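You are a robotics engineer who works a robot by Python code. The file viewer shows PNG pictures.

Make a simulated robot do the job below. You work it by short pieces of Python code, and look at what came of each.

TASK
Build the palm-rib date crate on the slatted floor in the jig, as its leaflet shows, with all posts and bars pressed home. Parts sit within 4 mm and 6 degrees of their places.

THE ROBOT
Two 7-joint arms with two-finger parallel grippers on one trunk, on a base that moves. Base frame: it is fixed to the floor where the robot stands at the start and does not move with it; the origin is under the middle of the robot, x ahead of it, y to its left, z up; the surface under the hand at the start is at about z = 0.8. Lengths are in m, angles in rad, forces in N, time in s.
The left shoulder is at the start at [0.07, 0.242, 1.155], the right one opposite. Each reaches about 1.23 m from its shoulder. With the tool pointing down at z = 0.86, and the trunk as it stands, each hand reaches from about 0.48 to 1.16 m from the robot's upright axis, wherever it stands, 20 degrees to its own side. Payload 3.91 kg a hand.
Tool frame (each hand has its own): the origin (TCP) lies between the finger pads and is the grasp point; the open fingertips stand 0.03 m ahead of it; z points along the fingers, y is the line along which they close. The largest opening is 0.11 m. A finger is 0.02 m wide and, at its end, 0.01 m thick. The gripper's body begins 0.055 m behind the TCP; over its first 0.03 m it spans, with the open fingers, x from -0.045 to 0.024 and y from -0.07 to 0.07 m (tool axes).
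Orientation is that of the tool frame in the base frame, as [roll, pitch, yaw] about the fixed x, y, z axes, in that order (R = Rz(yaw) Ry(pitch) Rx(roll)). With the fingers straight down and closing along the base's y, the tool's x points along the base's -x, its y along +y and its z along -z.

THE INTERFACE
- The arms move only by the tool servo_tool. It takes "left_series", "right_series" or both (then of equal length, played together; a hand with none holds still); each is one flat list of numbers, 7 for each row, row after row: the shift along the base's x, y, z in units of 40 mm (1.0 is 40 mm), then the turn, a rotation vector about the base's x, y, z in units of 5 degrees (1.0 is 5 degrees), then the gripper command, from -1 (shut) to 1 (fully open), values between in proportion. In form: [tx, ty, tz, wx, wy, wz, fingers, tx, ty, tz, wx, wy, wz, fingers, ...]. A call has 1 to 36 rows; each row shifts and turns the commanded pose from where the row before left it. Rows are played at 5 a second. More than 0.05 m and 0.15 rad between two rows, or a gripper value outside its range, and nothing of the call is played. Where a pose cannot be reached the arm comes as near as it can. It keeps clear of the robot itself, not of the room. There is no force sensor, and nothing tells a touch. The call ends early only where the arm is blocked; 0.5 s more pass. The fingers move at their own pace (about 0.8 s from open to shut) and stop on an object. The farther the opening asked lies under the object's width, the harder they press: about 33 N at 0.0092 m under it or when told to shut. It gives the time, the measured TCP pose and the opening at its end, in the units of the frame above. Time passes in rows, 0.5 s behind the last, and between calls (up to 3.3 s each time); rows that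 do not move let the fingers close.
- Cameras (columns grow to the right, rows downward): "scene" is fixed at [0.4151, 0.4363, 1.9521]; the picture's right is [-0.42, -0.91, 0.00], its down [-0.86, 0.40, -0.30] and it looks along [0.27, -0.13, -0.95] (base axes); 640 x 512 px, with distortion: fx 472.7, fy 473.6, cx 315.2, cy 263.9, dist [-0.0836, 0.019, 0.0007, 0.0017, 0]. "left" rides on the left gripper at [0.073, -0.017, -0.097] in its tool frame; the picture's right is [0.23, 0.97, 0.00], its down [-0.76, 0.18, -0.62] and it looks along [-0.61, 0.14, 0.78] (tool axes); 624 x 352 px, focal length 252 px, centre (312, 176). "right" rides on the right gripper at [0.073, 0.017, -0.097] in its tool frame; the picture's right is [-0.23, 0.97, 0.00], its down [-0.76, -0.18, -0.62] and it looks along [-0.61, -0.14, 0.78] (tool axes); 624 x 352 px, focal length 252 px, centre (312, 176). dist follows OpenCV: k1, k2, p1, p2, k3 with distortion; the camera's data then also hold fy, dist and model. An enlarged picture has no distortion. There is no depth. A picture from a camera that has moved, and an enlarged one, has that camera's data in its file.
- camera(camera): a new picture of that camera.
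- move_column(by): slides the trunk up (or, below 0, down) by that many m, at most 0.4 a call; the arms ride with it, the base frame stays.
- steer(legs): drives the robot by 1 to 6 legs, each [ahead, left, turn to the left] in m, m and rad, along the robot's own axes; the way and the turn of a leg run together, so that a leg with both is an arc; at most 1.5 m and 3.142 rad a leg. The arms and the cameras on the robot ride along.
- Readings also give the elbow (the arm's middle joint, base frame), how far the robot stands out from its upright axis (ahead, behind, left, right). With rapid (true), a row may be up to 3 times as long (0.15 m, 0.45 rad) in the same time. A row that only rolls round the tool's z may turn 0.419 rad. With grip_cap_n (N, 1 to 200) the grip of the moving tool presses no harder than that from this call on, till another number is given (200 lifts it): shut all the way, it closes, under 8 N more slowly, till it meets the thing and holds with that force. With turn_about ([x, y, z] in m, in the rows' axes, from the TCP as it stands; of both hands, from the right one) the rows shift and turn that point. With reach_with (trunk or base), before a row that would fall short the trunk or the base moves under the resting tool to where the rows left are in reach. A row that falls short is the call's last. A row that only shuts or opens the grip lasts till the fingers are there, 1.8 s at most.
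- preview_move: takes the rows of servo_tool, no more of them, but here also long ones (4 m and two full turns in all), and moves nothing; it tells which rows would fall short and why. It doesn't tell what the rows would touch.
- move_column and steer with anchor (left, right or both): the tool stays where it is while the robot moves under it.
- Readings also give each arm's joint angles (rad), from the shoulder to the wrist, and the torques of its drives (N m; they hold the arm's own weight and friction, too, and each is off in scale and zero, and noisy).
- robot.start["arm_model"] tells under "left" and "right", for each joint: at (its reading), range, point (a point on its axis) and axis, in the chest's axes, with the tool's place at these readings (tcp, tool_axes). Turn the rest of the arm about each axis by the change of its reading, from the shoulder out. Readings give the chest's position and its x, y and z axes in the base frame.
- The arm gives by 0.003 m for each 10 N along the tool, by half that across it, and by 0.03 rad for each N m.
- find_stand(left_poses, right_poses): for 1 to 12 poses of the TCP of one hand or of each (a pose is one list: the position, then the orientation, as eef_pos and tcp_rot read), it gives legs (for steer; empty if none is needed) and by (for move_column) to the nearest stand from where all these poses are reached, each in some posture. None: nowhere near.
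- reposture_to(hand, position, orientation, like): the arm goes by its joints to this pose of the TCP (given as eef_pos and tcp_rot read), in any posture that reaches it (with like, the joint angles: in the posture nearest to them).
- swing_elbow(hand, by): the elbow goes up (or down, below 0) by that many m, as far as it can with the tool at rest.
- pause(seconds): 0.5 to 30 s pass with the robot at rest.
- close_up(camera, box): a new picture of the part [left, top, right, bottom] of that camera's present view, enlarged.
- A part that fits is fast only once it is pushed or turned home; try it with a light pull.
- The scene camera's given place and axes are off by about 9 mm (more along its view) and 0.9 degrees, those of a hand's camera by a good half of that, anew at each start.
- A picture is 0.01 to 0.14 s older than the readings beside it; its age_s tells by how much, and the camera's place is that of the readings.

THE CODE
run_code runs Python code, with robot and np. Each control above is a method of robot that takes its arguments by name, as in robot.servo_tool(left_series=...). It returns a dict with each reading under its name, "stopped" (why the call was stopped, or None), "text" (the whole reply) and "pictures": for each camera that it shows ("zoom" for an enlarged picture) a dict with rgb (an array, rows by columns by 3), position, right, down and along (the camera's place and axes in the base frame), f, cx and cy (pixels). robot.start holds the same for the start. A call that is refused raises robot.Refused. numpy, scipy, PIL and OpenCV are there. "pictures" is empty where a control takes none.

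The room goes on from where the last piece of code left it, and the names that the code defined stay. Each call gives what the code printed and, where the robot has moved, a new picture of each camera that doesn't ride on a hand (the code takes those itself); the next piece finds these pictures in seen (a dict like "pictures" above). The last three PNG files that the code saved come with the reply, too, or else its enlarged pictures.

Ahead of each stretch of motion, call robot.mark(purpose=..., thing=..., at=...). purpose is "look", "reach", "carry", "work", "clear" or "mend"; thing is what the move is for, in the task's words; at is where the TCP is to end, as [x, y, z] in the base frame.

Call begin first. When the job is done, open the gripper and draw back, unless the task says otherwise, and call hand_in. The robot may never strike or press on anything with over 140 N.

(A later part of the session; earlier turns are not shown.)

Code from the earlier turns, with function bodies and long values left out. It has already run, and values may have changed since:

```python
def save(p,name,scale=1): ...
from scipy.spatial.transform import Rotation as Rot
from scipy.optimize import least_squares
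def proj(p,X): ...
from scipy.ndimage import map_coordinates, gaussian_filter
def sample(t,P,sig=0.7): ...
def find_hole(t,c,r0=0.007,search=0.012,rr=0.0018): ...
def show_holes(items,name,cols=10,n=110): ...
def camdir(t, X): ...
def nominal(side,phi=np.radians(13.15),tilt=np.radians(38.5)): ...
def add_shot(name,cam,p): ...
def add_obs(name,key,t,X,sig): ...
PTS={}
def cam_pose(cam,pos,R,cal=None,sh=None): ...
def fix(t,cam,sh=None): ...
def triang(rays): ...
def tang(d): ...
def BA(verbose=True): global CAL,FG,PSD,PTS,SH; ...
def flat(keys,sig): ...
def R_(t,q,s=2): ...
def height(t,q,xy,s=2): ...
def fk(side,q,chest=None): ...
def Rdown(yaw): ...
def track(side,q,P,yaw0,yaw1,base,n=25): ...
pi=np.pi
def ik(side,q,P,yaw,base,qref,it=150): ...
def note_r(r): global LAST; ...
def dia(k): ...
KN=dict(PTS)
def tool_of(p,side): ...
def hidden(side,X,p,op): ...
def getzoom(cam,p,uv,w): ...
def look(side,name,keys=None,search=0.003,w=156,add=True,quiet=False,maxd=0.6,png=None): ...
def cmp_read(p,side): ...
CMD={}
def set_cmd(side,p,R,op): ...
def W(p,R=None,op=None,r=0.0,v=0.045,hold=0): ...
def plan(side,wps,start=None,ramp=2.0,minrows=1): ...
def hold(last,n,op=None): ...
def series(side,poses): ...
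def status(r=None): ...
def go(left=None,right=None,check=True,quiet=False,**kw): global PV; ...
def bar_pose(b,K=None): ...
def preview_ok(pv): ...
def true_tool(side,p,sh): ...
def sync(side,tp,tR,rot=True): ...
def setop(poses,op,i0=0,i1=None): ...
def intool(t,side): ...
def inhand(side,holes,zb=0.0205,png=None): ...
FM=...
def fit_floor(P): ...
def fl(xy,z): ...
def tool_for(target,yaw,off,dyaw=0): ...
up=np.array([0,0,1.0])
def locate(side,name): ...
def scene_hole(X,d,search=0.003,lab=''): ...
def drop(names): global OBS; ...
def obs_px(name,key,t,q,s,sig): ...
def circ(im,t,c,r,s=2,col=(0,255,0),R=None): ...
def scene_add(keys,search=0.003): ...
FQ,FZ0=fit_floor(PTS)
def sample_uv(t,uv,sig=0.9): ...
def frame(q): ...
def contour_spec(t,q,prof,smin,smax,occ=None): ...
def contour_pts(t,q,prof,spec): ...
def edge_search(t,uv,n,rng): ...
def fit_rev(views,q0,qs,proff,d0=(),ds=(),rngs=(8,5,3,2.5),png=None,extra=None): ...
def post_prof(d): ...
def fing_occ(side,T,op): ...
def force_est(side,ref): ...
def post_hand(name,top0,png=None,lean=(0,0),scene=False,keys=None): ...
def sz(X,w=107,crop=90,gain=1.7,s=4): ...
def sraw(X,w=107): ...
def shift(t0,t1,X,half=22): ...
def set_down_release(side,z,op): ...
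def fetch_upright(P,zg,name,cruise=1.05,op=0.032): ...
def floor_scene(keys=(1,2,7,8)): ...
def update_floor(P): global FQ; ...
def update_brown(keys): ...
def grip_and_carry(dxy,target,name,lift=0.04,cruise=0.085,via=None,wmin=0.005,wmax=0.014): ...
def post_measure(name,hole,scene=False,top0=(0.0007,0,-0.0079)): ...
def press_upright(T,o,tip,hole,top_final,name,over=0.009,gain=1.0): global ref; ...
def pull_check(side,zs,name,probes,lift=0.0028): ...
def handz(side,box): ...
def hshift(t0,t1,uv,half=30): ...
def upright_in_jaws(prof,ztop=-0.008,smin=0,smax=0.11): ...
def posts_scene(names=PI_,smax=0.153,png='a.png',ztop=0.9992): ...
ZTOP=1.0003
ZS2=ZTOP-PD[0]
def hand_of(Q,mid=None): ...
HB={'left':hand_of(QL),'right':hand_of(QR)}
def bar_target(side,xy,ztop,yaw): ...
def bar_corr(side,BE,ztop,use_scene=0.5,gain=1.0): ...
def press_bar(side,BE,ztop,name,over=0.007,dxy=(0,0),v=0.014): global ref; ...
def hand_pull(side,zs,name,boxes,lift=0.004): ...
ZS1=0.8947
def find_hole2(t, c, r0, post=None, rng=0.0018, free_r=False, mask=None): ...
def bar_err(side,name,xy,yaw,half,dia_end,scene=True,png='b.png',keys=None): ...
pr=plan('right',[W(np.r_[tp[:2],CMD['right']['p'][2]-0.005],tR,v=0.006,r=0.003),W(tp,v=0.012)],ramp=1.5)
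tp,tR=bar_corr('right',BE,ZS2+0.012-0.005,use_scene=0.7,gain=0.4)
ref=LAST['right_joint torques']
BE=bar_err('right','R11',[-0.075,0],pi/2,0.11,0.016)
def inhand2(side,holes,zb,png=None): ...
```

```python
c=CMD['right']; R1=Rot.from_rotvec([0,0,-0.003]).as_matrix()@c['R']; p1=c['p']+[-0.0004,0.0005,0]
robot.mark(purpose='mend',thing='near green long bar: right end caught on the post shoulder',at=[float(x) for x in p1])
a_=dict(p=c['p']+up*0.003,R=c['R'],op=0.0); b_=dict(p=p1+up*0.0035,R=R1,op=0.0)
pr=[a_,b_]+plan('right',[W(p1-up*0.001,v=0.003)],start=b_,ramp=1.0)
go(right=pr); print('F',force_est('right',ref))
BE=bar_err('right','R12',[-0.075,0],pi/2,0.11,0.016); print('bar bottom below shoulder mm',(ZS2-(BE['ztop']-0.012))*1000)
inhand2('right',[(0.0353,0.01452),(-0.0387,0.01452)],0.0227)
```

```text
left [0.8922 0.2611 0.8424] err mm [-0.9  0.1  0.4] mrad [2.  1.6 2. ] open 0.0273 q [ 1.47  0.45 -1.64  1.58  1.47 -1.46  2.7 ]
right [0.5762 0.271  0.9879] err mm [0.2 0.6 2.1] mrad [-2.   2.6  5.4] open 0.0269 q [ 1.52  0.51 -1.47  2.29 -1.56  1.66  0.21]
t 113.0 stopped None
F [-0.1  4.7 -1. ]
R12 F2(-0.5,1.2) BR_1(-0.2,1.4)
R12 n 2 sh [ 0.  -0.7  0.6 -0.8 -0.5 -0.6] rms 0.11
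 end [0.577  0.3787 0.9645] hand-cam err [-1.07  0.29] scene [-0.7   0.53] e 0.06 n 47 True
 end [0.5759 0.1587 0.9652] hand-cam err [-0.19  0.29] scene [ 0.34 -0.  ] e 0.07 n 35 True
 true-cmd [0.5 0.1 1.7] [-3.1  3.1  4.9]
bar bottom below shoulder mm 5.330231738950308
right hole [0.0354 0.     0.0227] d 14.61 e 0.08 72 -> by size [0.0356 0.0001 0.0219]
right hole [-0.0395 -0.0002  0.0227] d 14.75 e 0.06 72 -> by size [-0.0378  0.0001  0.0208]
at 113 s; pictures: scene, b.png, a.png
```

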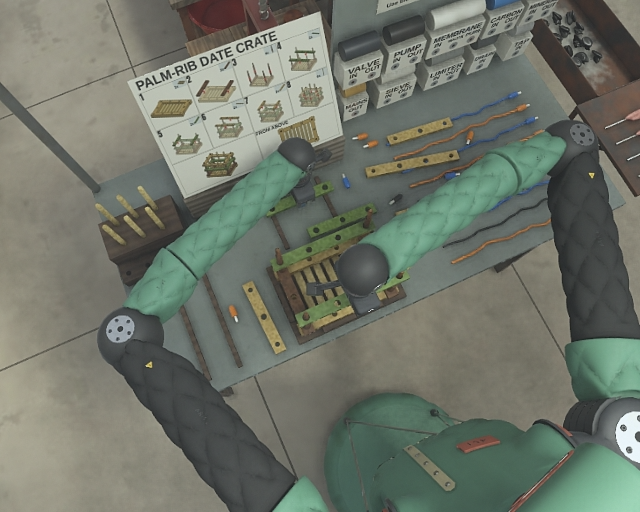

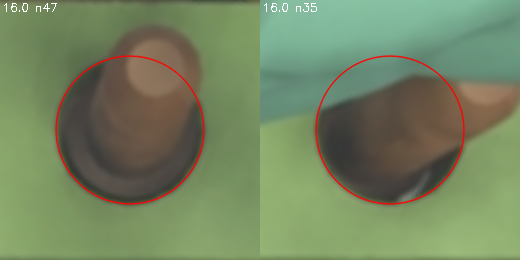

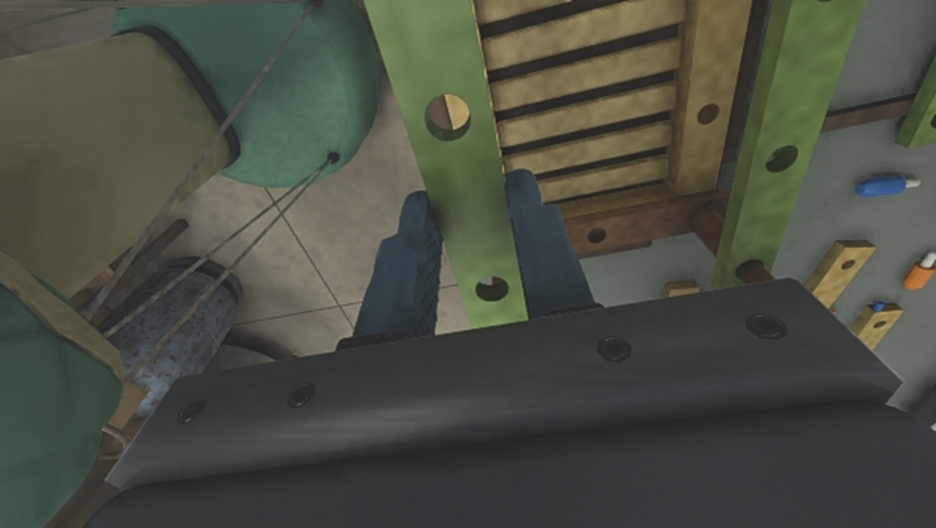

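```python
def inhand_edges(side,zb,xs=(0.02,0.06)):
    p=robot.camera(camera=side)['pictures'][side]; pt=intool(p,side); t=intool(getzoom(side,p,proj(pt,[np.mean(xs),0,zb])[0],200),side)
    X=np.linspace(xs[0],xs[1],30); L=[]
    for sg in(1,-1):
        ys=sg*np.linspace(0.0125,0.018,56); P=np.stack(np.broadcast_arrays(X[:,None],ys[None],zb),-1); v=gaussian_filter(sample(t,P),(0,1,0)); g=np.linalg.norm(np.gradient(v,axis=1),axis=2)
        thr=g.max(1,keepdims=True)*0.45; k=np.array([next((j for j in range(1,55) if g[i,j]>=thr[i,0] and g[i,j]>=g[i,j-1] and g[i,j]>=g[i,j+1]),27) for i in range(30)])
        r=least_squares(lambda q:q[0]+q[1]*(X-0.04)-ys[k],[sg*0.015,0],loss='cauchy',f_scale=0.0001); L.append(r.x); print('  edge',(r.x*1000).round(2),np.median(np.abs(r.fun*1000)).round(2))
    w=L[0][0]-L[1][0]; print(side,'width at zb',round(w*1000,2)); return w
wR=inhand_edges('right',0.0227); wL=inhand_edges('left',0.0215)
print('left z by width',-0.095+(0.0215+0.095)*wR/wL)
rl=inhand2('left',[(0.0,0.01457)],0.0205)
HB['right']['c']=HB['right']['c']-[0,0,0.0004]; BE['ztop']+=0.0004
zs=press_bar('right',BE,ZS1+0.012,'near green long bar',over=0.005,dxy=(0.0007,-0.0003))
BE=bar_err('right','R13',[-0.075,0],pi/2,0.11,0.016); print('bar top above seat mm',(BE['ztop']-ZS1-0.012)*1000)
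inhand2('right',[(0.0353,0.01452),(-0.0387,0.01452)],0.0227)
```

```text
edge [14.09  1.22] 0.02
  edge [-13.8    6.35] 0.03
right width at zb 27.89
  edge [14.2   6.55] 0.04
  edge [-13.48   5.8 ] 0.03
left width at zb 27.68
left z by width 0.022405433537631567
left hole [ 0.0006 -0.0001  0.0205] d 14.57 e 0.13 72 -> by size [ 0.0006 -0.0001  0.0205]
left [0.8921 0.2612 0.8423] err mm [-1.   0.2  0.3] mrad [2.  1.6 2. ] open 0.0273 q [ 1.47  0.45 -1.64  1.57  1.47 -1.46  2.7 ]
right [0.5768 0.2695 0.9285] err mm [ 0.1 -0.6  6.2] mrad [ 6.  -0.6  2.4] open 0.0269 q [ 1.47  0.52 -1.54  2.28 -1.66  1.61  0.2 ]
t 114.9 stopped None
F [ -1.7  -3.9 -18.2] z-seat mm 1.2
R13 F2(-1.1,1.8)
R13 n 1 sh [ 0.4 -1.   0.8 -0.7 -0.9 -0.7] rms 0.22
 end [0.5775 0.3781 0.9067] hand-cam err [-0.56 -0.3 ] scene [-0.09 -0.16] e 0.05 n 40 True
 end [0.5764 0.1581 0.906 ] hand-cam err [ 0.24 -0.3 ] scene [ 0.71 -0.61] e 1000.00 n 0 False
 true-cmd [ 0.2 -0.3  6.3] [ 3.3 -2.   4.5]
bar top above seat mm -0.3550949239336971
right hole [ 0.0352 -0.      0.0227] d 14.6 e 0.08 72 -> by size [0.0354 0.0001 0.0221]
right hole [-0.0393 -0.0001  0.0227] d 14.65 e 0.06 72 -> by size [-0.0383 -0.      0.0216]
at 115 s; pictures: scene, b.png, a.png
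```

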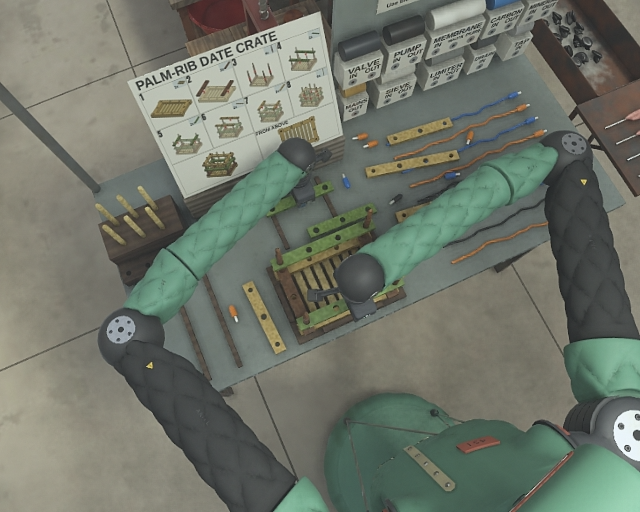

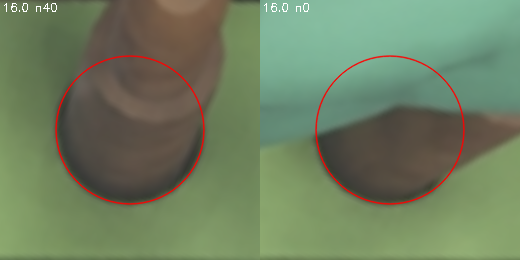

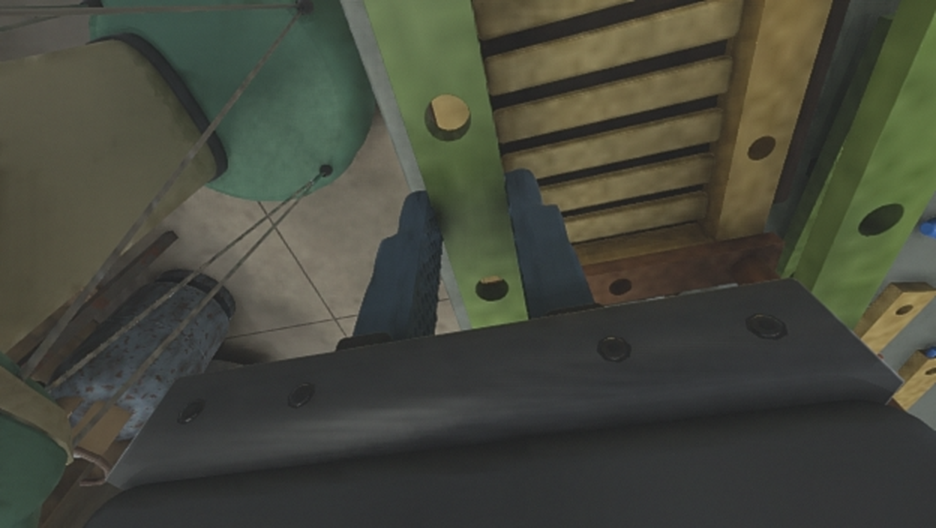

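```python
c=CMD['right']['p']
robot.mark(purpose='clear',thing='near green long bar',at=[float(c[0]),float(c[1]),1.05])
go(right=set_down_release('right',zs-0.0005,0.05),quiet=True); print(LAST['right_opening'],LAST['right_eef_pos'])
CMD['right']['p']=CMD['right']['p']+[0.0005,0,0.001]
HB['left']=dict(c=np.array([-0.0001,0.0001,0.0216]),dy=0.005)
tp,tR=bar_target('left',[0,0.11],ZTOP+0.012+0.007,pi); p0=CMD['left']['p']
pl=plan('left',[W(p0+up*0.04,v=0.025),W([0.875,0.30,1.0],3*pi/2-0.1,r=0.06),W([0.80,0.39,1.085],pi+0.75,r=0.06),W(tp+up*0.03,tR,r=0.028),W(tp,v=0.02)])
g0,g2=PTS['GSN',0],PTS['GSN',2]; cN=(g0+g2)/2; d=g0-g2; aN=np.arctan2(d[1],d[0]); tN=np.arcsin(d[2]/np.linalg.norm(d))
RN=Rdown(aN)@Rot.from_rotvec([0,tN,0]).as_matrix(); gN=cN-RN[:,2]*0.0218+[0.0125,0,0]; print(gN,RN.round(3))
p0=CMD['right']['p']
pr=plan('right',[W(p0+up*0.135,r=0.02,v=0.035),W([0.68,0.13,1.075],r=0.06,v=0.035),W(np.r_[gN[0]+0.012,gN[1]-0.015,1.05],RN,0.062,r=0.04,v=0.035),W(gN-RN[:,2]*0.06,r=0.04,v=0.035),W(gN,v=0.02)])
print(len(pl),len(pr))
def crate_clear(poses,bar=None,top=ZTOP,layers=None):
    # least distance of fingers, body, camera and a held bar to posts and bars of the crate
    obs=[np.c_[np.tile(fl(FM[i],0)[:2],(40,1)),np.linspace(0.845,top,40)] for i in(0,3,6,9)]; obs=np.vstack(obs); rad=np.where(obs[:,2]<ZS2,0.007,0.005)
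    for (xy,axis,zt) in (layers or []):
        L=0.13 if axis==1 else 0.095; s=np.linspace(-L,L,60)
        for w in(-0.014,0,0.014):
            Q=np.array([fl([xy[0]+(w if axis==1 else k),xy[1]+(k if axis==1 else w)],zt) for k in s]); obs=np.vstack([obs,Q]); rad=np.r_[rad,np.zeros(len(Q))]
    out={}
    def box(n,X,lo,hi,i):
        d=(np.linalg.norm(np.maximum(np.maximum(np.array(lo)-X,X-np.array(hi)),0),axis=1)-rad).min()
        if d<out.get(n,(9,))[0]: out[n]=(round(float(d),4),i)
    for i in range(len(poses)-1):
        for f_ in(0,0.25,0.5,0.75,1):
            q=poses[i] if f_<0.5 else poses[i+1]; p=poses[i]['p']*(1-f_)+poses[i+1]['p']*f_; X=(obs-p)@q['R']; o=max(q['op'],0.028 if bar else 0.01)/2
            box('finger',X,[-0.01,o,-0.055],[0.01,o+0.016,0.03],i); box('finger',X,[-0.01,-o-0.016,-0.055],[0.01,-o,0.03],i)
            box('body',X,[-0.045,-0.056,-0.24],[0.05*0+0.024,0.056,-0.055],i); box('wrist',X,[-0.05,-0.05,-0.24],[0.05,0.05,-0.085],i); box('camera',X,[0.05,-0.036,-0.13],[0.10,0.036,-0.085],i)
            if bar: box('bar',X,[-bar,-0.014,0.02],[bar,0.014,0.035],i)
    return out
LAY=[([0.075,0],1,0.9067),([-0.075,0],1,0.9067)]
print('left',crate_clear(pl,0.095,layers=LAY)); print('right',crate_clear(pr,layers=LAY))
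n=max(len(pl),len(pr)); A=pl+hold(pl[-1],n-len(pl)); B=pr+hold(pr[-1],n-len(pr))
print([round(float(np.linalg.norm((a['p']-b['p'])[:2])),2) for a,b in zip(A,B)])
print(robot.preview_move(left_series=series('left',A),right_series=series('right',B))['text'])
```

```text
0.0498 [0.5784, 0.271, 0.9276]
[0.804331   0.17995458 0.8419876 ] [[-0.007  1.    -0.001]
 [ 0.996  0.007  0.094]
 [ 0.094  0.    -0.996]]
19 22
left {'finger': (0.0418, 13), 'body': (0.0952, 17), 'wrist': (0.1052, 0), 'camera': (0.1168, 2), 'bar': (0.0006, 17)}
right {'finger': (0.0109, 0), 'body': (0.0078, 20), 'wrist': (0.0214, 20), 'camera': (0.0175, 0)}
[0.32, 0.32, 0.31, 0.31, 0.3, 0.27, 0.26, 0.25, 0.26, 0.26, 0.25, 0.24, 0.23, 0.24, 0.24, 0.25, 0.25, 0.25, 0.25, 0.25, 0.25, 0.25]
every row is in reach
at 116 s; pictures: scene
```

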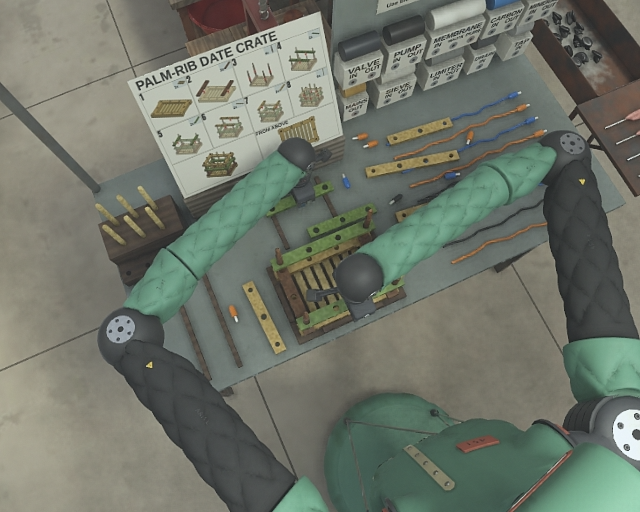

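```python
robot.mark(purpose='carry',thing='far green short bar to the left side (the right hand reaches for the other)',at=[float(tp[0]),float(tp[1]),0.94])
go(left=pl,right=pr)
pR=robot.camera(camera='right')['pictures']['right']; save(pR,'c.png',1.5)
pt=intool(pR,'right'); X=np.array([0,-0.0125,0.0218]); t=intool(getzoom('right',pR,proj(pt,X)[0],156),'right'); print('GSN mid hole in tool',find_hole(t,X,0.00725,0.004))
BE=bar_err('left','L23',[0,0.11],pi,0.075,0.016)
```

```text
left [0.6521 0.3793 1.0414] err mm [-0.8  1.7  0.5] mrad [-0.6  2.   1.1] open 0.0273 q [ 1.62  0.82 -1.45  2.24  1.69 -1.67  1.43]
right [0.8048 0.181  0.8428] err mm [0.5 1.  0.8] mrad [-1.7  5.6 -4.3] open 0.0615 q [ 1.33  0.65 -1.5   1.85 -1.74  1.47 -0.38]
t 120.6 stopped None
GSN mid hole in tool (array([-0.00123579, -0.01254114,  0.0218    ]), 0.007225893802906209, 0.00015535833439181087, 3.4806861877441406)
L23 F1(0.0,0.5) F2(-0.0,0.5) YSL0(0.1,0.5) YSL1(0.0,0.6) YLN0(-0.4,0.6)
L23 n 5 sh [-0.  -0.4 -0.1 -0.5 -0.1  0.7] rms 0.29
 end [0.5784 0.3786 1.0216] hand-cam err [0.38 0.16] scene [0.21 0.58] e 0.07 n 72 True
 end [0.7284 0.3777 1.0212] hand-cam err [0.39 0.56] scene [0.39 0.56] e 1000.00 n 0 False
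 true-cmd [0.4 0.3 2.1] [0.9 2.2 2.7]
at 121 s; pictures: scene, c.png, b.png, a.png
```

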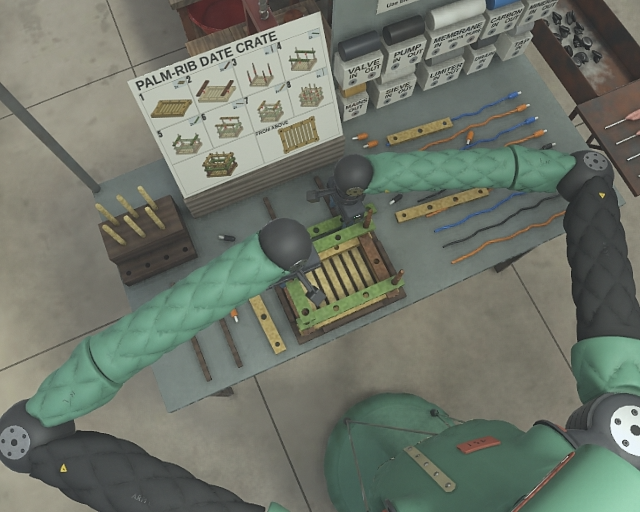

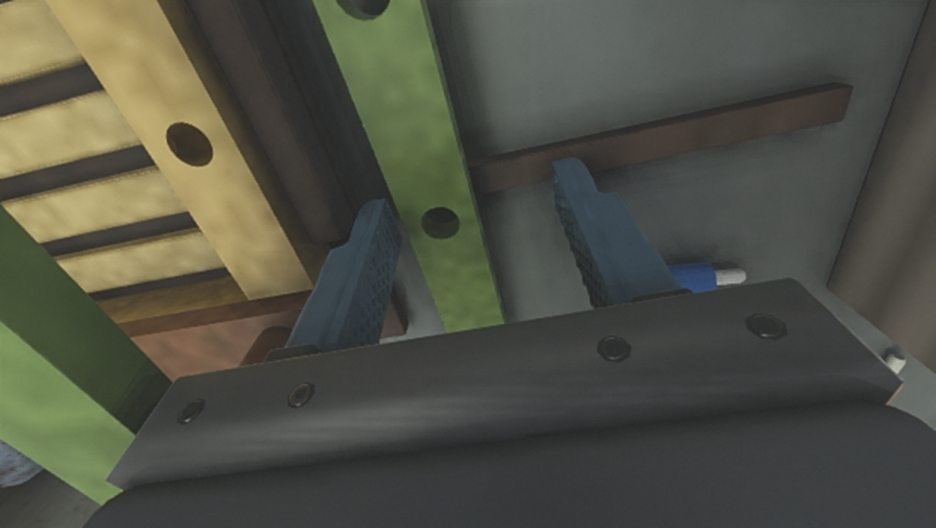

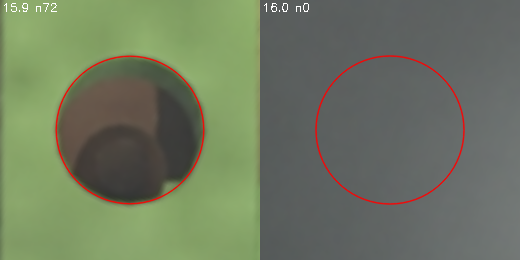

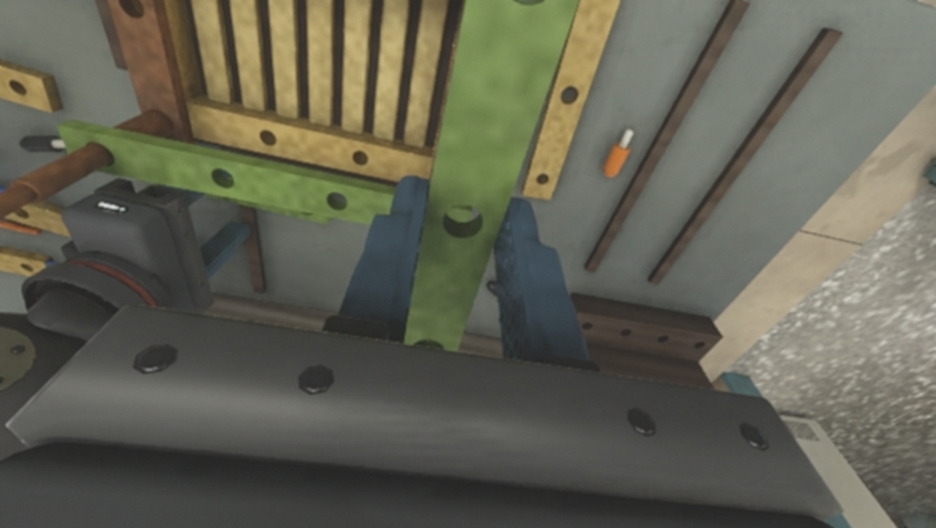

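```python
tp,tR=bar_corr('left',BE,ZS2+0.0145,use_scene=0.6,gain=0.6); tp[0]=CMD['left']['p'][0]+0.0003
pl=plan('left',[W(tp,tR,v=0.012)],ramp=1.5)
pr=[dict(CMD['right'],op=o) for o in (0.05,0.04,0.03,0.0,0.0,0.0)]
go(left=pl,right=pr)
BE=bar_err('left','L24',[0,0.11],pi,0.075,0.016)
rr=inhand2('right',[(-0.001,0.01457)],0.0218,png='c.png'); inhand_edges('right',0.0218)
```

```text
corr mm [-0.3  -0.54] yaw mrad -2.7
left [0.6528 0.3778 0.9921] err mm [-0.4  0.5 -0.1] mrad [-0.6  2.   2.7] open 0.0273 q [ 1.55  0.82 -1.48  2.25  1.6  -1.64  1.43]
right [0.8048 0.1809 0.8431] err mm [0.5 0.9 1.1] mrad [-5.7 -0.6 -4.8] open 0.0273 q [ 1.33  0.65 -1.5   1.86 -1.75  1.47 -0.37]
t 122.3 stopped None
L24 F1(0.6,-0.3) F2(0.7,-0.3) YSL0(0.6,-0.6) YSL1(0.6,-0.7) BR_1(0.8,-0.1)
L24 n 5 sh [-0.7  0.4  0.5  0.4  0.8 -0.6] rms 0.25
 end [0.5784 0.3782 0.972 ] hand-cam err [ 0.39 -0.15] scene [ 0.47 -0.04] e 0.07 n 46 True
 end [0.7284 0.3773 0.9719] hand-cam err [0.39 0.17] scene [0.39 0.17] e 1000.00 n 0 False
 true-cmd [0.1 0.3 1.4] [0.  0.9 3.7]
right hole [-0.0017  0.0001  0.0218] d 14.41 e 0.08 65 -> by size [-0.0025 -0.      0.0232]
  edge [13.96 -1.99] 0.06
  edge [-13.95  -3.51] 0.02
right width at zb 27.9
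at 122 s; pictures: scene, b.png, a.png, c.png
```

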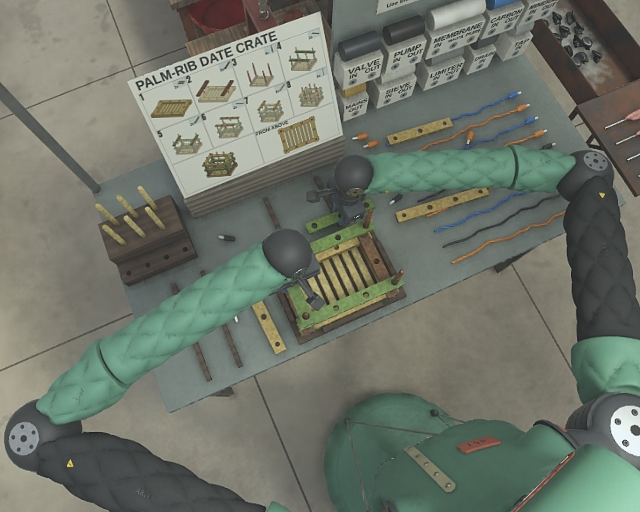

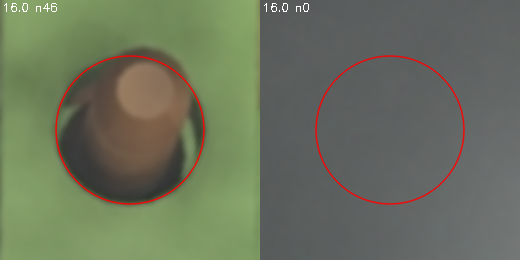

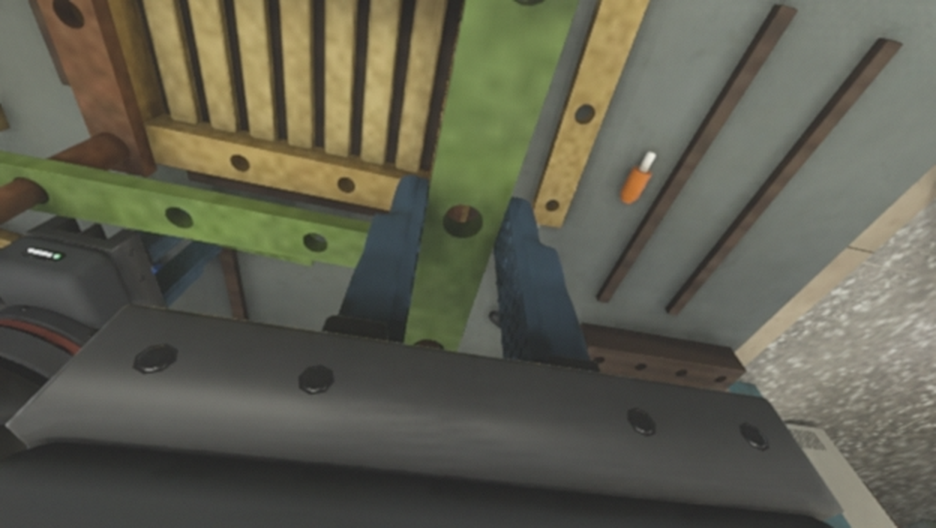

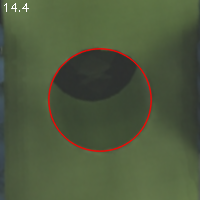

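```python
HB['right']=dict(c=np.array([-0.0019,0.0001,0.0222]),dy=-0.0027)
def past_shoulder(side,BE,name,xy,yaw,half,gain=0.5):
    global ref
    tp,tR=bar_corr(side,BE,ZS2+0.012-0.005,use_scene=0.6,gain=gain); ref=LAST[side+'_joint torques']
    go(**{side:plan(side,[W(tp,tR,v=0.003)],ramp=1.0)}); print('F',force_est(side,ref))
    B=bar_err(side,name,xy,yaw,half,0.016); dep=(ZS2-(B['ztop']-0.012))*1000
    tilt=np.linalg.norm((B['T'][1][:,2]-BE['T'][1][:,2]))*1000; print('bar bottom below shoulder mm',round(dep,1),'tilt change mrad',round(tilt,1))
    return B,dep>4.0 and tilt<5
BE,ok=past_shoulder('left',BE,'L25',[0,0.11],pi,0.075)
inhand2('left',[(0.0,0.01457)],0.0205)
assert ok
ZG1=ZS1+0.012; ZG2=ZS1+0.024
zs=press_bar('left',BE,ZG2,'left green short bar',over=0.005)
BE=bar_err('left','L26',[0,0.11],pi,0.075,0.016); print('bar top above seat mm',(BE['ztop']-ZG2)*1000)
inhand2('left',[(0.0,0.01457)],0.0205)
```

```text
corr mm [-0.38 -0.1 ] yaw mrad -2.1
left [0.6531 0.3778 0.9853] err mm [ 0.   0.5 -0.1] mrad [-0.6  2.   3.8] open 0.0273 q [ 1.54  0.82 -1.49  2.25  1.59 -1.63  1.43]
right [0.8048 0.1809 0.843 ] err mm [0.5 0.9 1. ] mrad [-5.7 -0.6 -4.8] open 0.0273 q [ 1.33  0.65 -1.5   1.86 -1.75  1.47 -0.37]
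t 123.5 stopped None
F [-0.8  2.2  1.5]
L25 F1(-0.4,-0.6) F2(-0.2,-0.4) YSL0(-0.7,-1.6) YSL1(-0.4,-1.7) BR_1(0.3,-0.2)
L25 n 5 sh [-0.2  0.9  1.2  1.4 -0.1 -1.7] rms 0.28
 end [0.5778 0.3776 0.9653] hand-cam err [-0.21 -0.79] scene [-0.22 -0.75] e 0.08 n 45 True
 end [0.7278 0.3766 0.9651] hand-cam err [-0.21 -0.49] scene [-0.21 -0.49] e 1000.00 n 0 False
 true-cmd [-0.3 -0.3  1.4] [-0.2  1.6  4.7]
bar bottom below shoulder mm 5.0 tilt change mrad 0.8
left hole [ 0.0006 -0.      0.0205] d 14.4 e 0.12 72 -> by size [-0.0003  0.0001  0.0219]
left [0.6528 0.378  0.9391] err mm [-0.3  0.7  5.2] mrad [ 1.6 -1.   3.8] open 0.0273 q [ 1.5   0.82 -1.54  2.25  1.51 -1.58  1.42]
right [0.8045 0.1807 0.8431] err mm [0.2 0.7 1.1] mrad [-5.7 -0.6 -2.8] open 0.0273 q [ 1.34  0.65 -1.5   1.86 -1.75  1.47 -0.38]
t 125.1 stopped None
F [ -1.1  -0.2 -11.7] z-seat mm 0.2
L26 F1(0.1,-0.1) F2(0.1,0.1) YSL0(0.2,-1.3) YSL1(0.6,-1.0)
L26 n 4 sh [-0.9  0.4  1.1  0.9  0.2  0.8] rms 0.38
 end [0.5782 0.3779 0.9184] hand-cam err [ 0.15 -0.48] scene [-0.16 -0.82] e 0.09 n 32 True
 end [0.7282 0.3767 0.9184] hand-cam err [ 0.15 -0.38] scene [ 0.15 -0.38] e 1000.00 n 0 False
 true-cmd [ 0.  -0.1  6.1] [ 1.4 -0.1  3.3]
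bar top above seat mm -0.33176444767857305
left hole [ 0.0006 -0.      0.0205] d 14.42 e 0.12 69 -> by size [-0.0001  0.0001  0.0217]
at 125 s; pictures: scene, b.png, a.png
```

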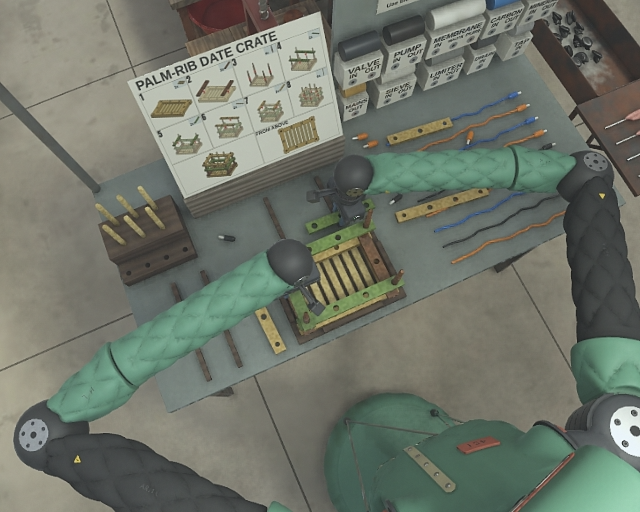

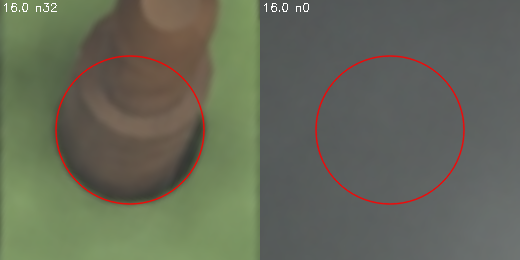

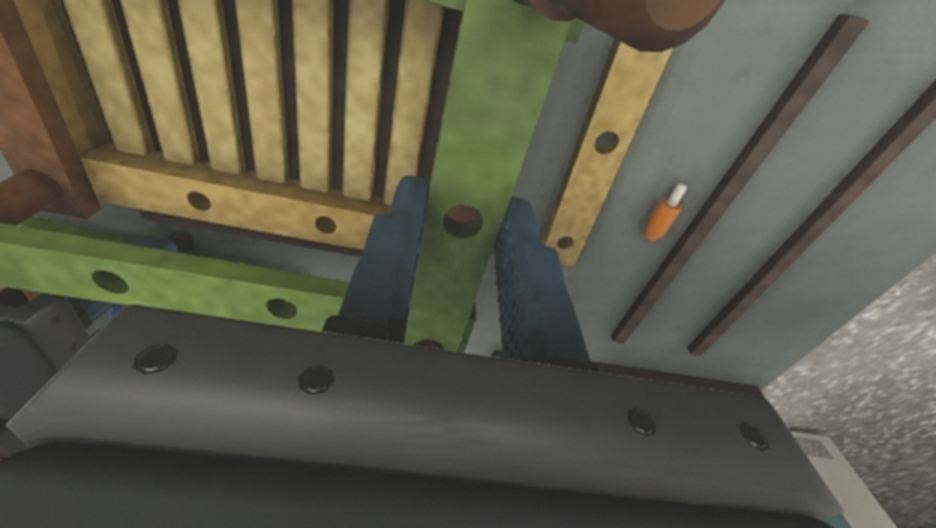

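```python
c=CMD['left']['p']
robot.mark(purpose='clear',thing='left green short bar',at=[float(c[0]),float(c[1]),0.98])
go(left=set_down_release('left',zs-0.0012,0.046),quiet=True); print(LAST['left_opening'],LAST['left_eef_pos'])
CMD['left']['p']=CMD['left']['p']+[0,0,0.001]
LAY.append(([0,0.11],0,ZG2))
cY,aY,_,_=bar_pose('YSL'); print(cY,aY); gl=np.r_[cY[:2],cY[2]+0.021]; p0=CMD['left']['p']
pl=plan('left',[W(p0+up*0.05,r=0.025,v=0.025),W(np.r_[gl[0],gl[1]+0.008,0.99],aY+pi,r=0.04,v=0.03),W(gl+up*0.03,r=0.02,v=0.03),W(gl,v=0.02)])
tp,tR=bar_target('right',[0,-0.11],ZTOP+0.012+0.007,pi); p0=CMD['right']['p']
pr=plan('right',[W(p0+[0.002,-0.003,0.04],v=0.025),W([0.812,0.17,1.0],pi/2,r=0.0,v=0.04),W([0.80,0.165,1.085],pi/2+0.3,r=0.04,v=0.04),W(tp+up*0.035,tR,r=0.03),W(tp,v=0.02)])
print(len(pl),len(pr)); print('left',crate_clear(pl,layers=LAY)); print('right',crate_clear(pr[:-2],0.095,layers=LAY))
```

```text
0.0465 [0.6546, 0.3778, 0.9378]
[0.64556518 0.46328192 0.81172794] 0.0533288489564868
13 20
left {'finger': (0.0085, 0), 'body': (0.0141, 10), 'wrist': (0.0177, 11), 'camera': (0.0241, 0)}
right {'finger': (0.0344, 0), 'body': (0.0081, 0), 'wrist': (0.0217, 0), 'camera': (0.0412, 0), 'bar': (0.0201, 16)}
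at 126 s; pictures: scene
```

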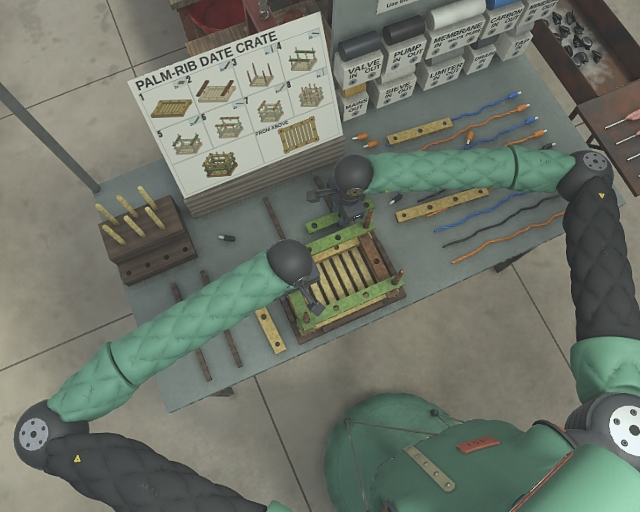

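```python
robot.mark(purpose='carry',thing='near green short bar to the right side (the left hand reaches for a yellow short bar)',at=[float(tp[0]),float(tp[1]),0.94])
go(left=pl+hold(pl[-1],1)+hold(pl[-1],3,0.0),right=pr)
for k in [k for k in KN if k[0] in('YSL','BL_')]: KN.pop(k)
rl=inhand2('left',[(0.0,0.01457)],0.021); inhand_edges('left',0.021)
rr=inhand2('right',[(-0.001,0.01457)],0.0218); inhand_edges('right',0.0218)
P=floor_scene()
BE=bar_err('right','R14',[0,-0.11],pi,0.075,0.016)
```

```text
left [0.6432 0.4635 0.833 ] err mm [-2.4  0.2  0.3] mrad [0.4 3.  2.3] open 0.0274 q [ 1.38  1.   -1.63  2.26  1.34 -1.47  1.34]
right [0.6504 0.1604 1.0399] err mm [ 1.2  2.7 -1.6] mrad [-0.4  0.  -2.2] open 0.0273 q [ 1.53  0.74 -1.34  2.23 -1.48  1.75 -1.64]
t 130.5 stopped None
left hole [-0.0029  0.0002  0.021 ] d 14.7 e 0.09 65 -> by size [-0.0022  0.0001  0.02  ]
  edge [14.2  0. ] 0.0
  edge [-13.93   1.22] 0.04
left width at zb 28.13
right hole [-0.0017  0.0001  0.0218] d 14.45 e 0.11 62 -> by size [-0.0023 -0.0001  0.0228]
  edge [13.95 -3.22] 0.05
  edge [-13.86  -2.43] 0.03
right width at zb 27.81
R14 F1(-0.4,1.2) F2(-0.2,1.2) YLN1(-0.2,0.9) YLN3(-0.2,0.9) YLN0(-0.3,0.9) YLN2(-0.2,0.9) YLF2(-0.2,0.9)
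R14 n 7 sh [ 0.4 -0.9 -0.4 -0.4 -0.3 -0.5] rms 0.23
 end [0.5767 0.1601 1.018 ] hand-cam err [0.54 1.65] scene [0.58 1.15] e 0.11 n 72 True
 end [0.7267 0.1586 1.0184] hand-cam err [0.54 1.5 ] scene [0.51 1.18] e 0.10 n 72 True
 true-cmd [ 0.5  1.6 -1.1] [-1.6 -2.1 -1. ]
at 131 s; pictures: scene, b.png, a.png
```

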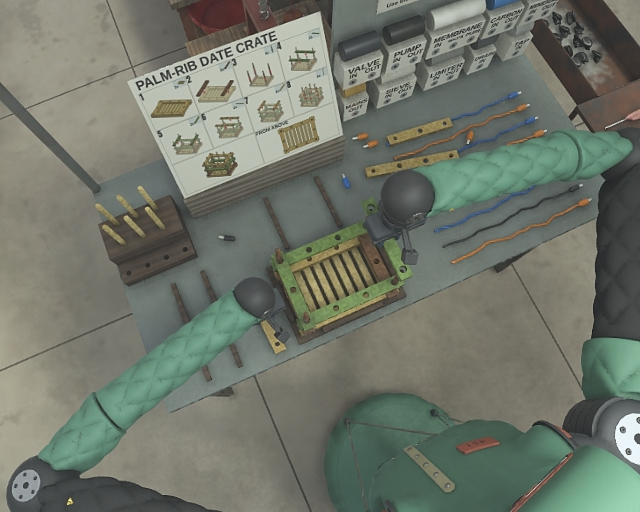

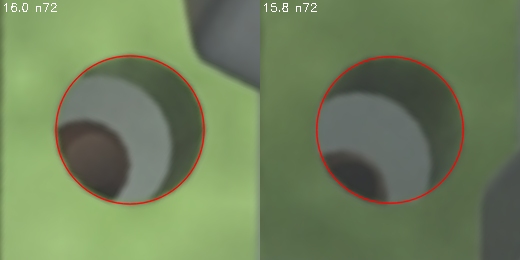

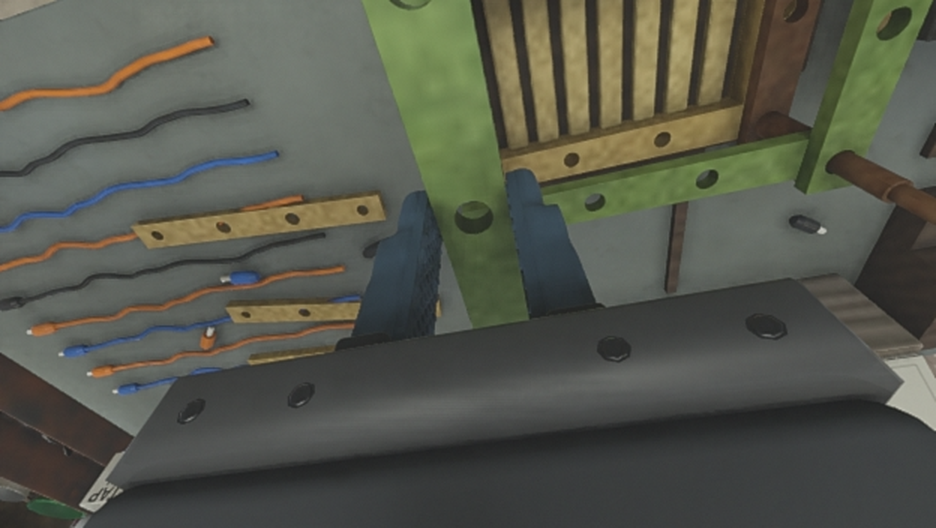

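```python
HB['left']=dict(c=np.array([-0.0023,0.0001,0.0201]),dy=0.001)
tp,tR=bar_corr('right',BE,ZS2+0.0145,use_scene=0.6,gain=0.65)
pr=plan('right',[W(np.r_[tp[:2],CMD['right']['p'][2]-0.005],tR,v=0.006,r=0.003),W(tp,v=0.012)],ramp=1.5)
go(right=pr)
BE=bar_err('right','R15',[0,-0.11],pi,0.075,0.016)
```

```text
corr mm [-0.48 -1.45] yaw mrad 0.3
left [0.6431 0.4635 0.8331] err mm [-2.5  0.2  0.4] mrad [0.4 3.  2.3] open 0.0274 q [ 1.38  1.   -1.63  2.26  1.34 -1.47  1.34]
right [0.6507 0.1582 0.9954] err mm [ 1.8  1.5 -0.6] mrad [-0.4 -1.  -2.4] open 0.0273 q [ 1.47  0.74 -1.38  2.24 -1.56  1.71 -1.64]
t 132.2 stopped None
R15 F1(-0.9,-0.1) F2(-0.8,0.3) YLN1(-1.0,1.3) YLN3(-0.9,1.9) YLN0(-1.0,1.0) YLN2(-0.9,1.6)
R15 n 6 sh [ 0.2 -0.3  0.9 -0.5 -0.7  0.1] rms 0.22
 end [0.577  0.1595 0.9726] hand-cam err [0.86 1.11] scene [0.76 0.53] e 0.08 n 37 True
 end [0.727  0.1579 0.973 ] hand-cam err [0.86 0.82] scene [0.74 0.42] e 0.15 n 48 True
 true-cmd [ 1.1  1.9 -1. ] [-1.6 -2.4 -2.1]
at 132 s; pictures: scene, b.png, a.png
```

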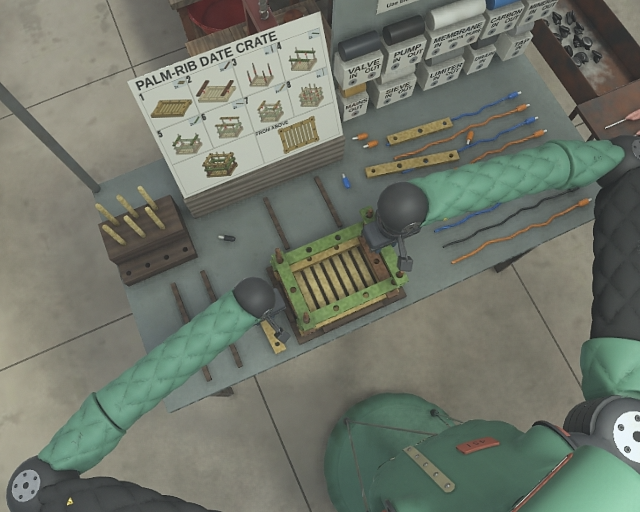

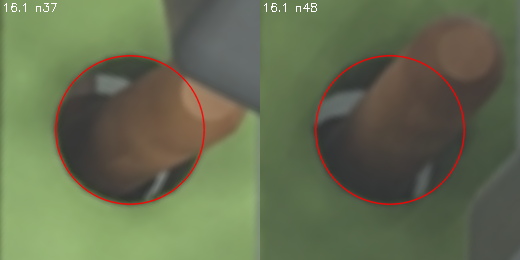

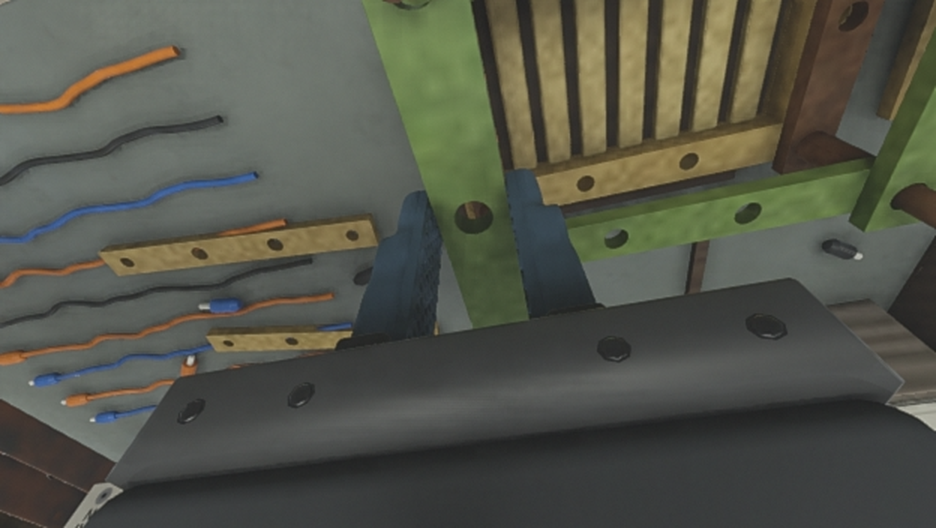

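```python
def past_shoulder(side,BE,name,xy,yaw,half,gain=0.8):
    global ref
    tp,tR=bar_corr(side,BE,ZS2+0.012-0.005,use_scene=0.6,gain=gain); ref=LAST[side+'_joint torques']
    a_=dict(p=np.r_[tp[:2],CMD[side]['p'][2]-0.0003],R=tR,op=0.0)
    go(**{side:[a_]+plan(side,[W(tp,tR,v=0.003)],start=a_,ramp=1.0)}); print('F',force_est(side,ref))
    B=bar_err(side,name,xy,yaw,half,0.016); dep=(ZS2-(B['ztop']-0.012))*1000
    tilt=np.linalg.norm((B['T'][1][:,2]-BE['T'][1][:,2]))*1000; print('bar bottom below shoulder mm',round(dep,1),'tilt change mrad',round(tilt,1))
    return B,dep>4.0 and tilt<5
BE,ok=past_shoulder('right',BE,'R16',[0,-0.11],pi,0.075)
rr=inhand2('right',[(-0.001,0.01457)],0.0218)
assert ok and abs(rr[0][0]+0.0023)<0.0015
zs=press_bar('right',BE,ZG2,'right green short bar',over=0.005)
BE=bar_err('right','R17',[0,-0.11],pi,0.075,0.016); print('bar top above seat mm',(BE['ztop']-ZG2)*1000)
inhand2('right',[(-0.001,0.01457)],0.0218)
```

```text
corr mm [-0.73 -0.79] yaw mrad 1.2
left [0.6434 0.4635 0.8327] err mm [-2.2  0.2 -0. ] mrad [0.4 3.  2.3] open 0.0274 q [ 1.37  1.   -1.63  2.26  1.34 -1.47  1.33]
right [0.6496 0.1577 0.9884] err mm [1.3 1.6 0. ] mrad [-0.4 -1.  -3.4] open 0.0273 q [ 1.46  0.75 -1.38  2.24 -1.57  1.71 -1.65]
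t 133.6 stopped None
F [ 0.7 -0.8  1.9]
R16 F1(-1.0,-1.7) F2(-1.0,-1.6) YLN1(-1.1,-1.6) YLN3(-1.2,-1.4) YLN0(-1.2,-1.7) YLN2(-1.1,-1.5)
R16 n 6 sh [ 0.8  1.5  0.1  0.4 -0.8  0.6] rms 0.27
 end [0.5765 0.158  0.9659] hand-cam err [ 0.34 -0.37] scene [ 0.53 -0.52] e 0.09 n 34 True
 end [0.7265 0.1565 0.9663] hand-cam err [ 0.34 -0.59] scene [ 0.59 -0.91] e 0.10 n 54 True
 true-cmd [ 1.2  1.1 -0.1] [-0.6 -3.2 -2.6]
bar bottom below shoulder mm 4.1 tilt change mrad 1.3
right hole [-0.0017  0.0001  0.0218] d 14.45 e 0.1 64 -> by size [-0.0023 -0.      0.0228]
left [0.6428 0.4639 0.8331] err mm [-2.8  0.6  0.4] mrad [-0.8  3.   2.3] open 0.0274 q [ 1.37  1.   -1.63  2.26  1.34 -1.47  1.33]
right [0.6493 0.1575 0.9419] err mm [1.  1.4 5.9] mrad [-0.4 -1.  -3.4] open 0.0273 q [ 1.4   0.75 -1.42  2.24 -1.66  1.67 -1.66]
t 135.2 stopped None
F [ -1.6  -4.2 -15.3] z-seat mm 0.9
R17 F1(-0.8,0.3) F2(-0.6,0.7) YLN1(-0.2,1.2) YLN3(0.0,1.4) YLN0(-0.3,1.0) YLN2(-0.0,1.3)
R17 n 6 sh [ 0.1 -0.7  0.5  0.2 -0.3 -1.2] rms 0.17
 end [0.5761 0.1584 0.9182] hand-cam err [-0.05 -0.  ] scene [-0.21 -0.28] e 0.05 n 27 True
 end [0.7261 0.1568 0.9184] hand-cam err [-0.05 -0.3 ] scene [-0.1  -0.51] e 0.15 n 44 True
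 true-cmd [0.8 1.4 4.5] [ 0.1 -1.8 -3.2]
bar top above seat mm -0.3991136009083851
right hole [-0.0017  0.0001  0.0218] d 14.46 e 0.1 64 -> by size [-0.0023 -0.      0.0227]
at 135 s; pictures: scene, b.png, a.png
```

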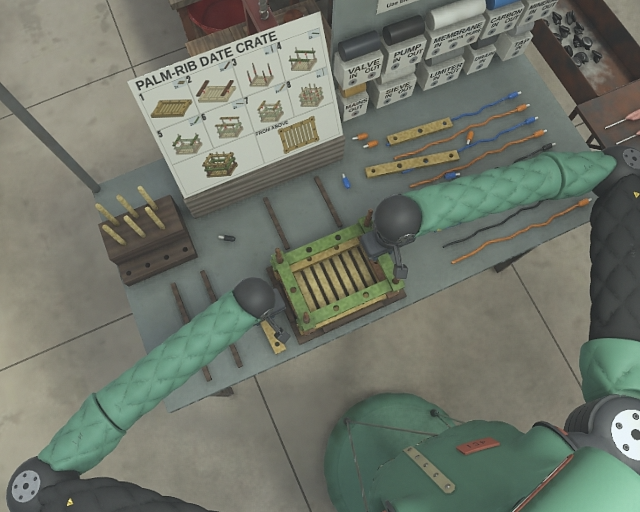

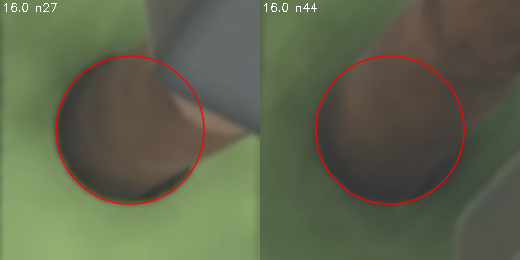

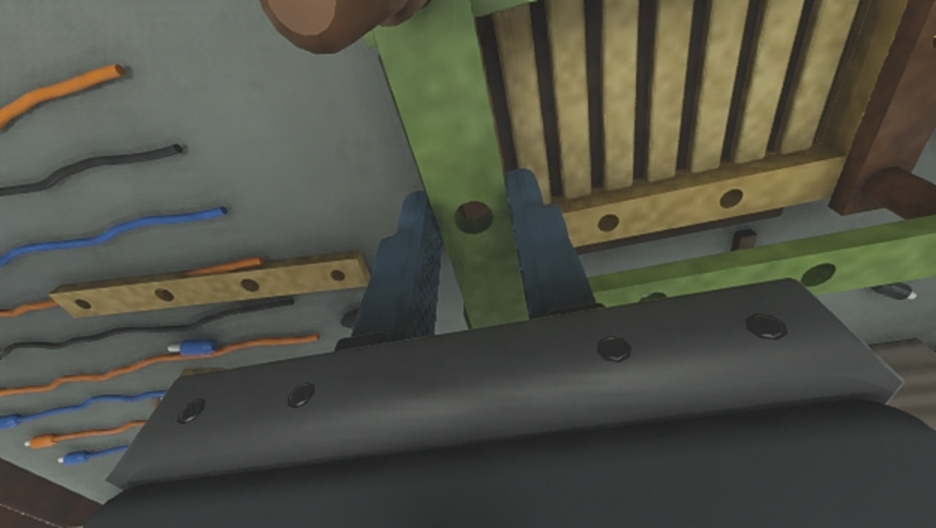

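```python
c=CMD['right']['p']
robot.mark(purpose='clear',thing='right green short bar',at=[float(c[0]),float(c[1]),0.99])
go(right=set_down_release('right',zs-0.0005,0.046),quiet=True); print(LAST['right_opening'],LAST['right_eef_pos'])
CMD['right']['p']=CMD['right']['p']+[0.0006,0.001,-0.0004]
LAY.append(([0,-0.11],0,ZG2))
def long_pose(b):
    c=(KN[b,1]+KN[b,2])/2; d=KN[b,0]-KN[b,2]; return c,np.arctan2(d[1],d[0])
cY,aY=long_pose('YLF'); print(cY,aY); gr=np.r_[cY[:2],cY[2]+0.0228]; p0=CMD['right']['p']
pr=plan('right',[W(p0+up*0.06,r=0.03,v=0.03),W([0.69,0.06,1.0],pi-0.25,r=0.05),W(gr+up*0.09,aY,r=0.05),W(gr,v=0.022)])
print(len(pr),crate_clear(pr,layers=LAY))
robot.mark(purpose='reach',thing='far yellow long bar',at=[float(x) for x in gr])
go(right=pr+hold(pr[-1],1))
pR,o=look('right','R18',keys=[('YLF',1),('YLF',2),('YSR',0),('YSR',1),('YLN',1),('YLN',2)]); TR=locate('right','R18'); print((TR[0]-gr)*1000); save(pR,'a.png',1.5)
posts_scene(smax=0.06)
```

```text
0.0463 [0.6498, 0.1577, 0.9415]
[ 0.86457063 -0.06352176  0.81175347] 1.365041142518995
21 {'finger': (0.0083, 0), 'body': (0.0273, 0), 'wrist': (0.0344, 0), 'camera': (0.0272, 0)}
left [0.6452 0.4623 0.8325] err mm [-0.4 -1.  -0.2] mrad [0.4 3.  2.3] open 0.0274 q [ 1.37  1.   -1.63  2.26  1.34 -1.46  1.34]
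right [ 0.8652 -0.0644  0.8352] err mm [ 0.6 -0.9  0.6] mrad [-3.4  8.5  1.9] open 0.0463 q [ 1.29  0.92 -1.42  1.73 -1.75  1.52 -0.56]
t 140.8 stopped None
R18 YLF1(1.5,0.4) YLF2(1.4,0.9) YSR0(1.1,0.3) YLN1(2.3,1.0)
R18 n 4 sh [-1.2 -0.3  0.6 -0.1  1.   2.5] rms 0.22
[-0.2155254  -1.53566909 -0.08900701]
FL top-nominal [ 0.26  0.08 -0.  ] sh2 [0.26 0.08] base [0.26 0.08] 0.13
FR top-nominal [ 0.48 -0.13  0.  ] sh2 [ 0.48 -0.13] base [ 0.48 -0.13] 0.18
NL top-nominal [ 0.13 -0.07  0.  ] sh2 [ 0.13 -0.07] base [ 0.12 -0.07] 0.18
NR top-nominal [ 0.33 -0.35  0.  ] sh2 [ 0.33 -0.35] base [ 0.33 -0.35] 0.12
at 141 s; pictures: scene, a.png
```

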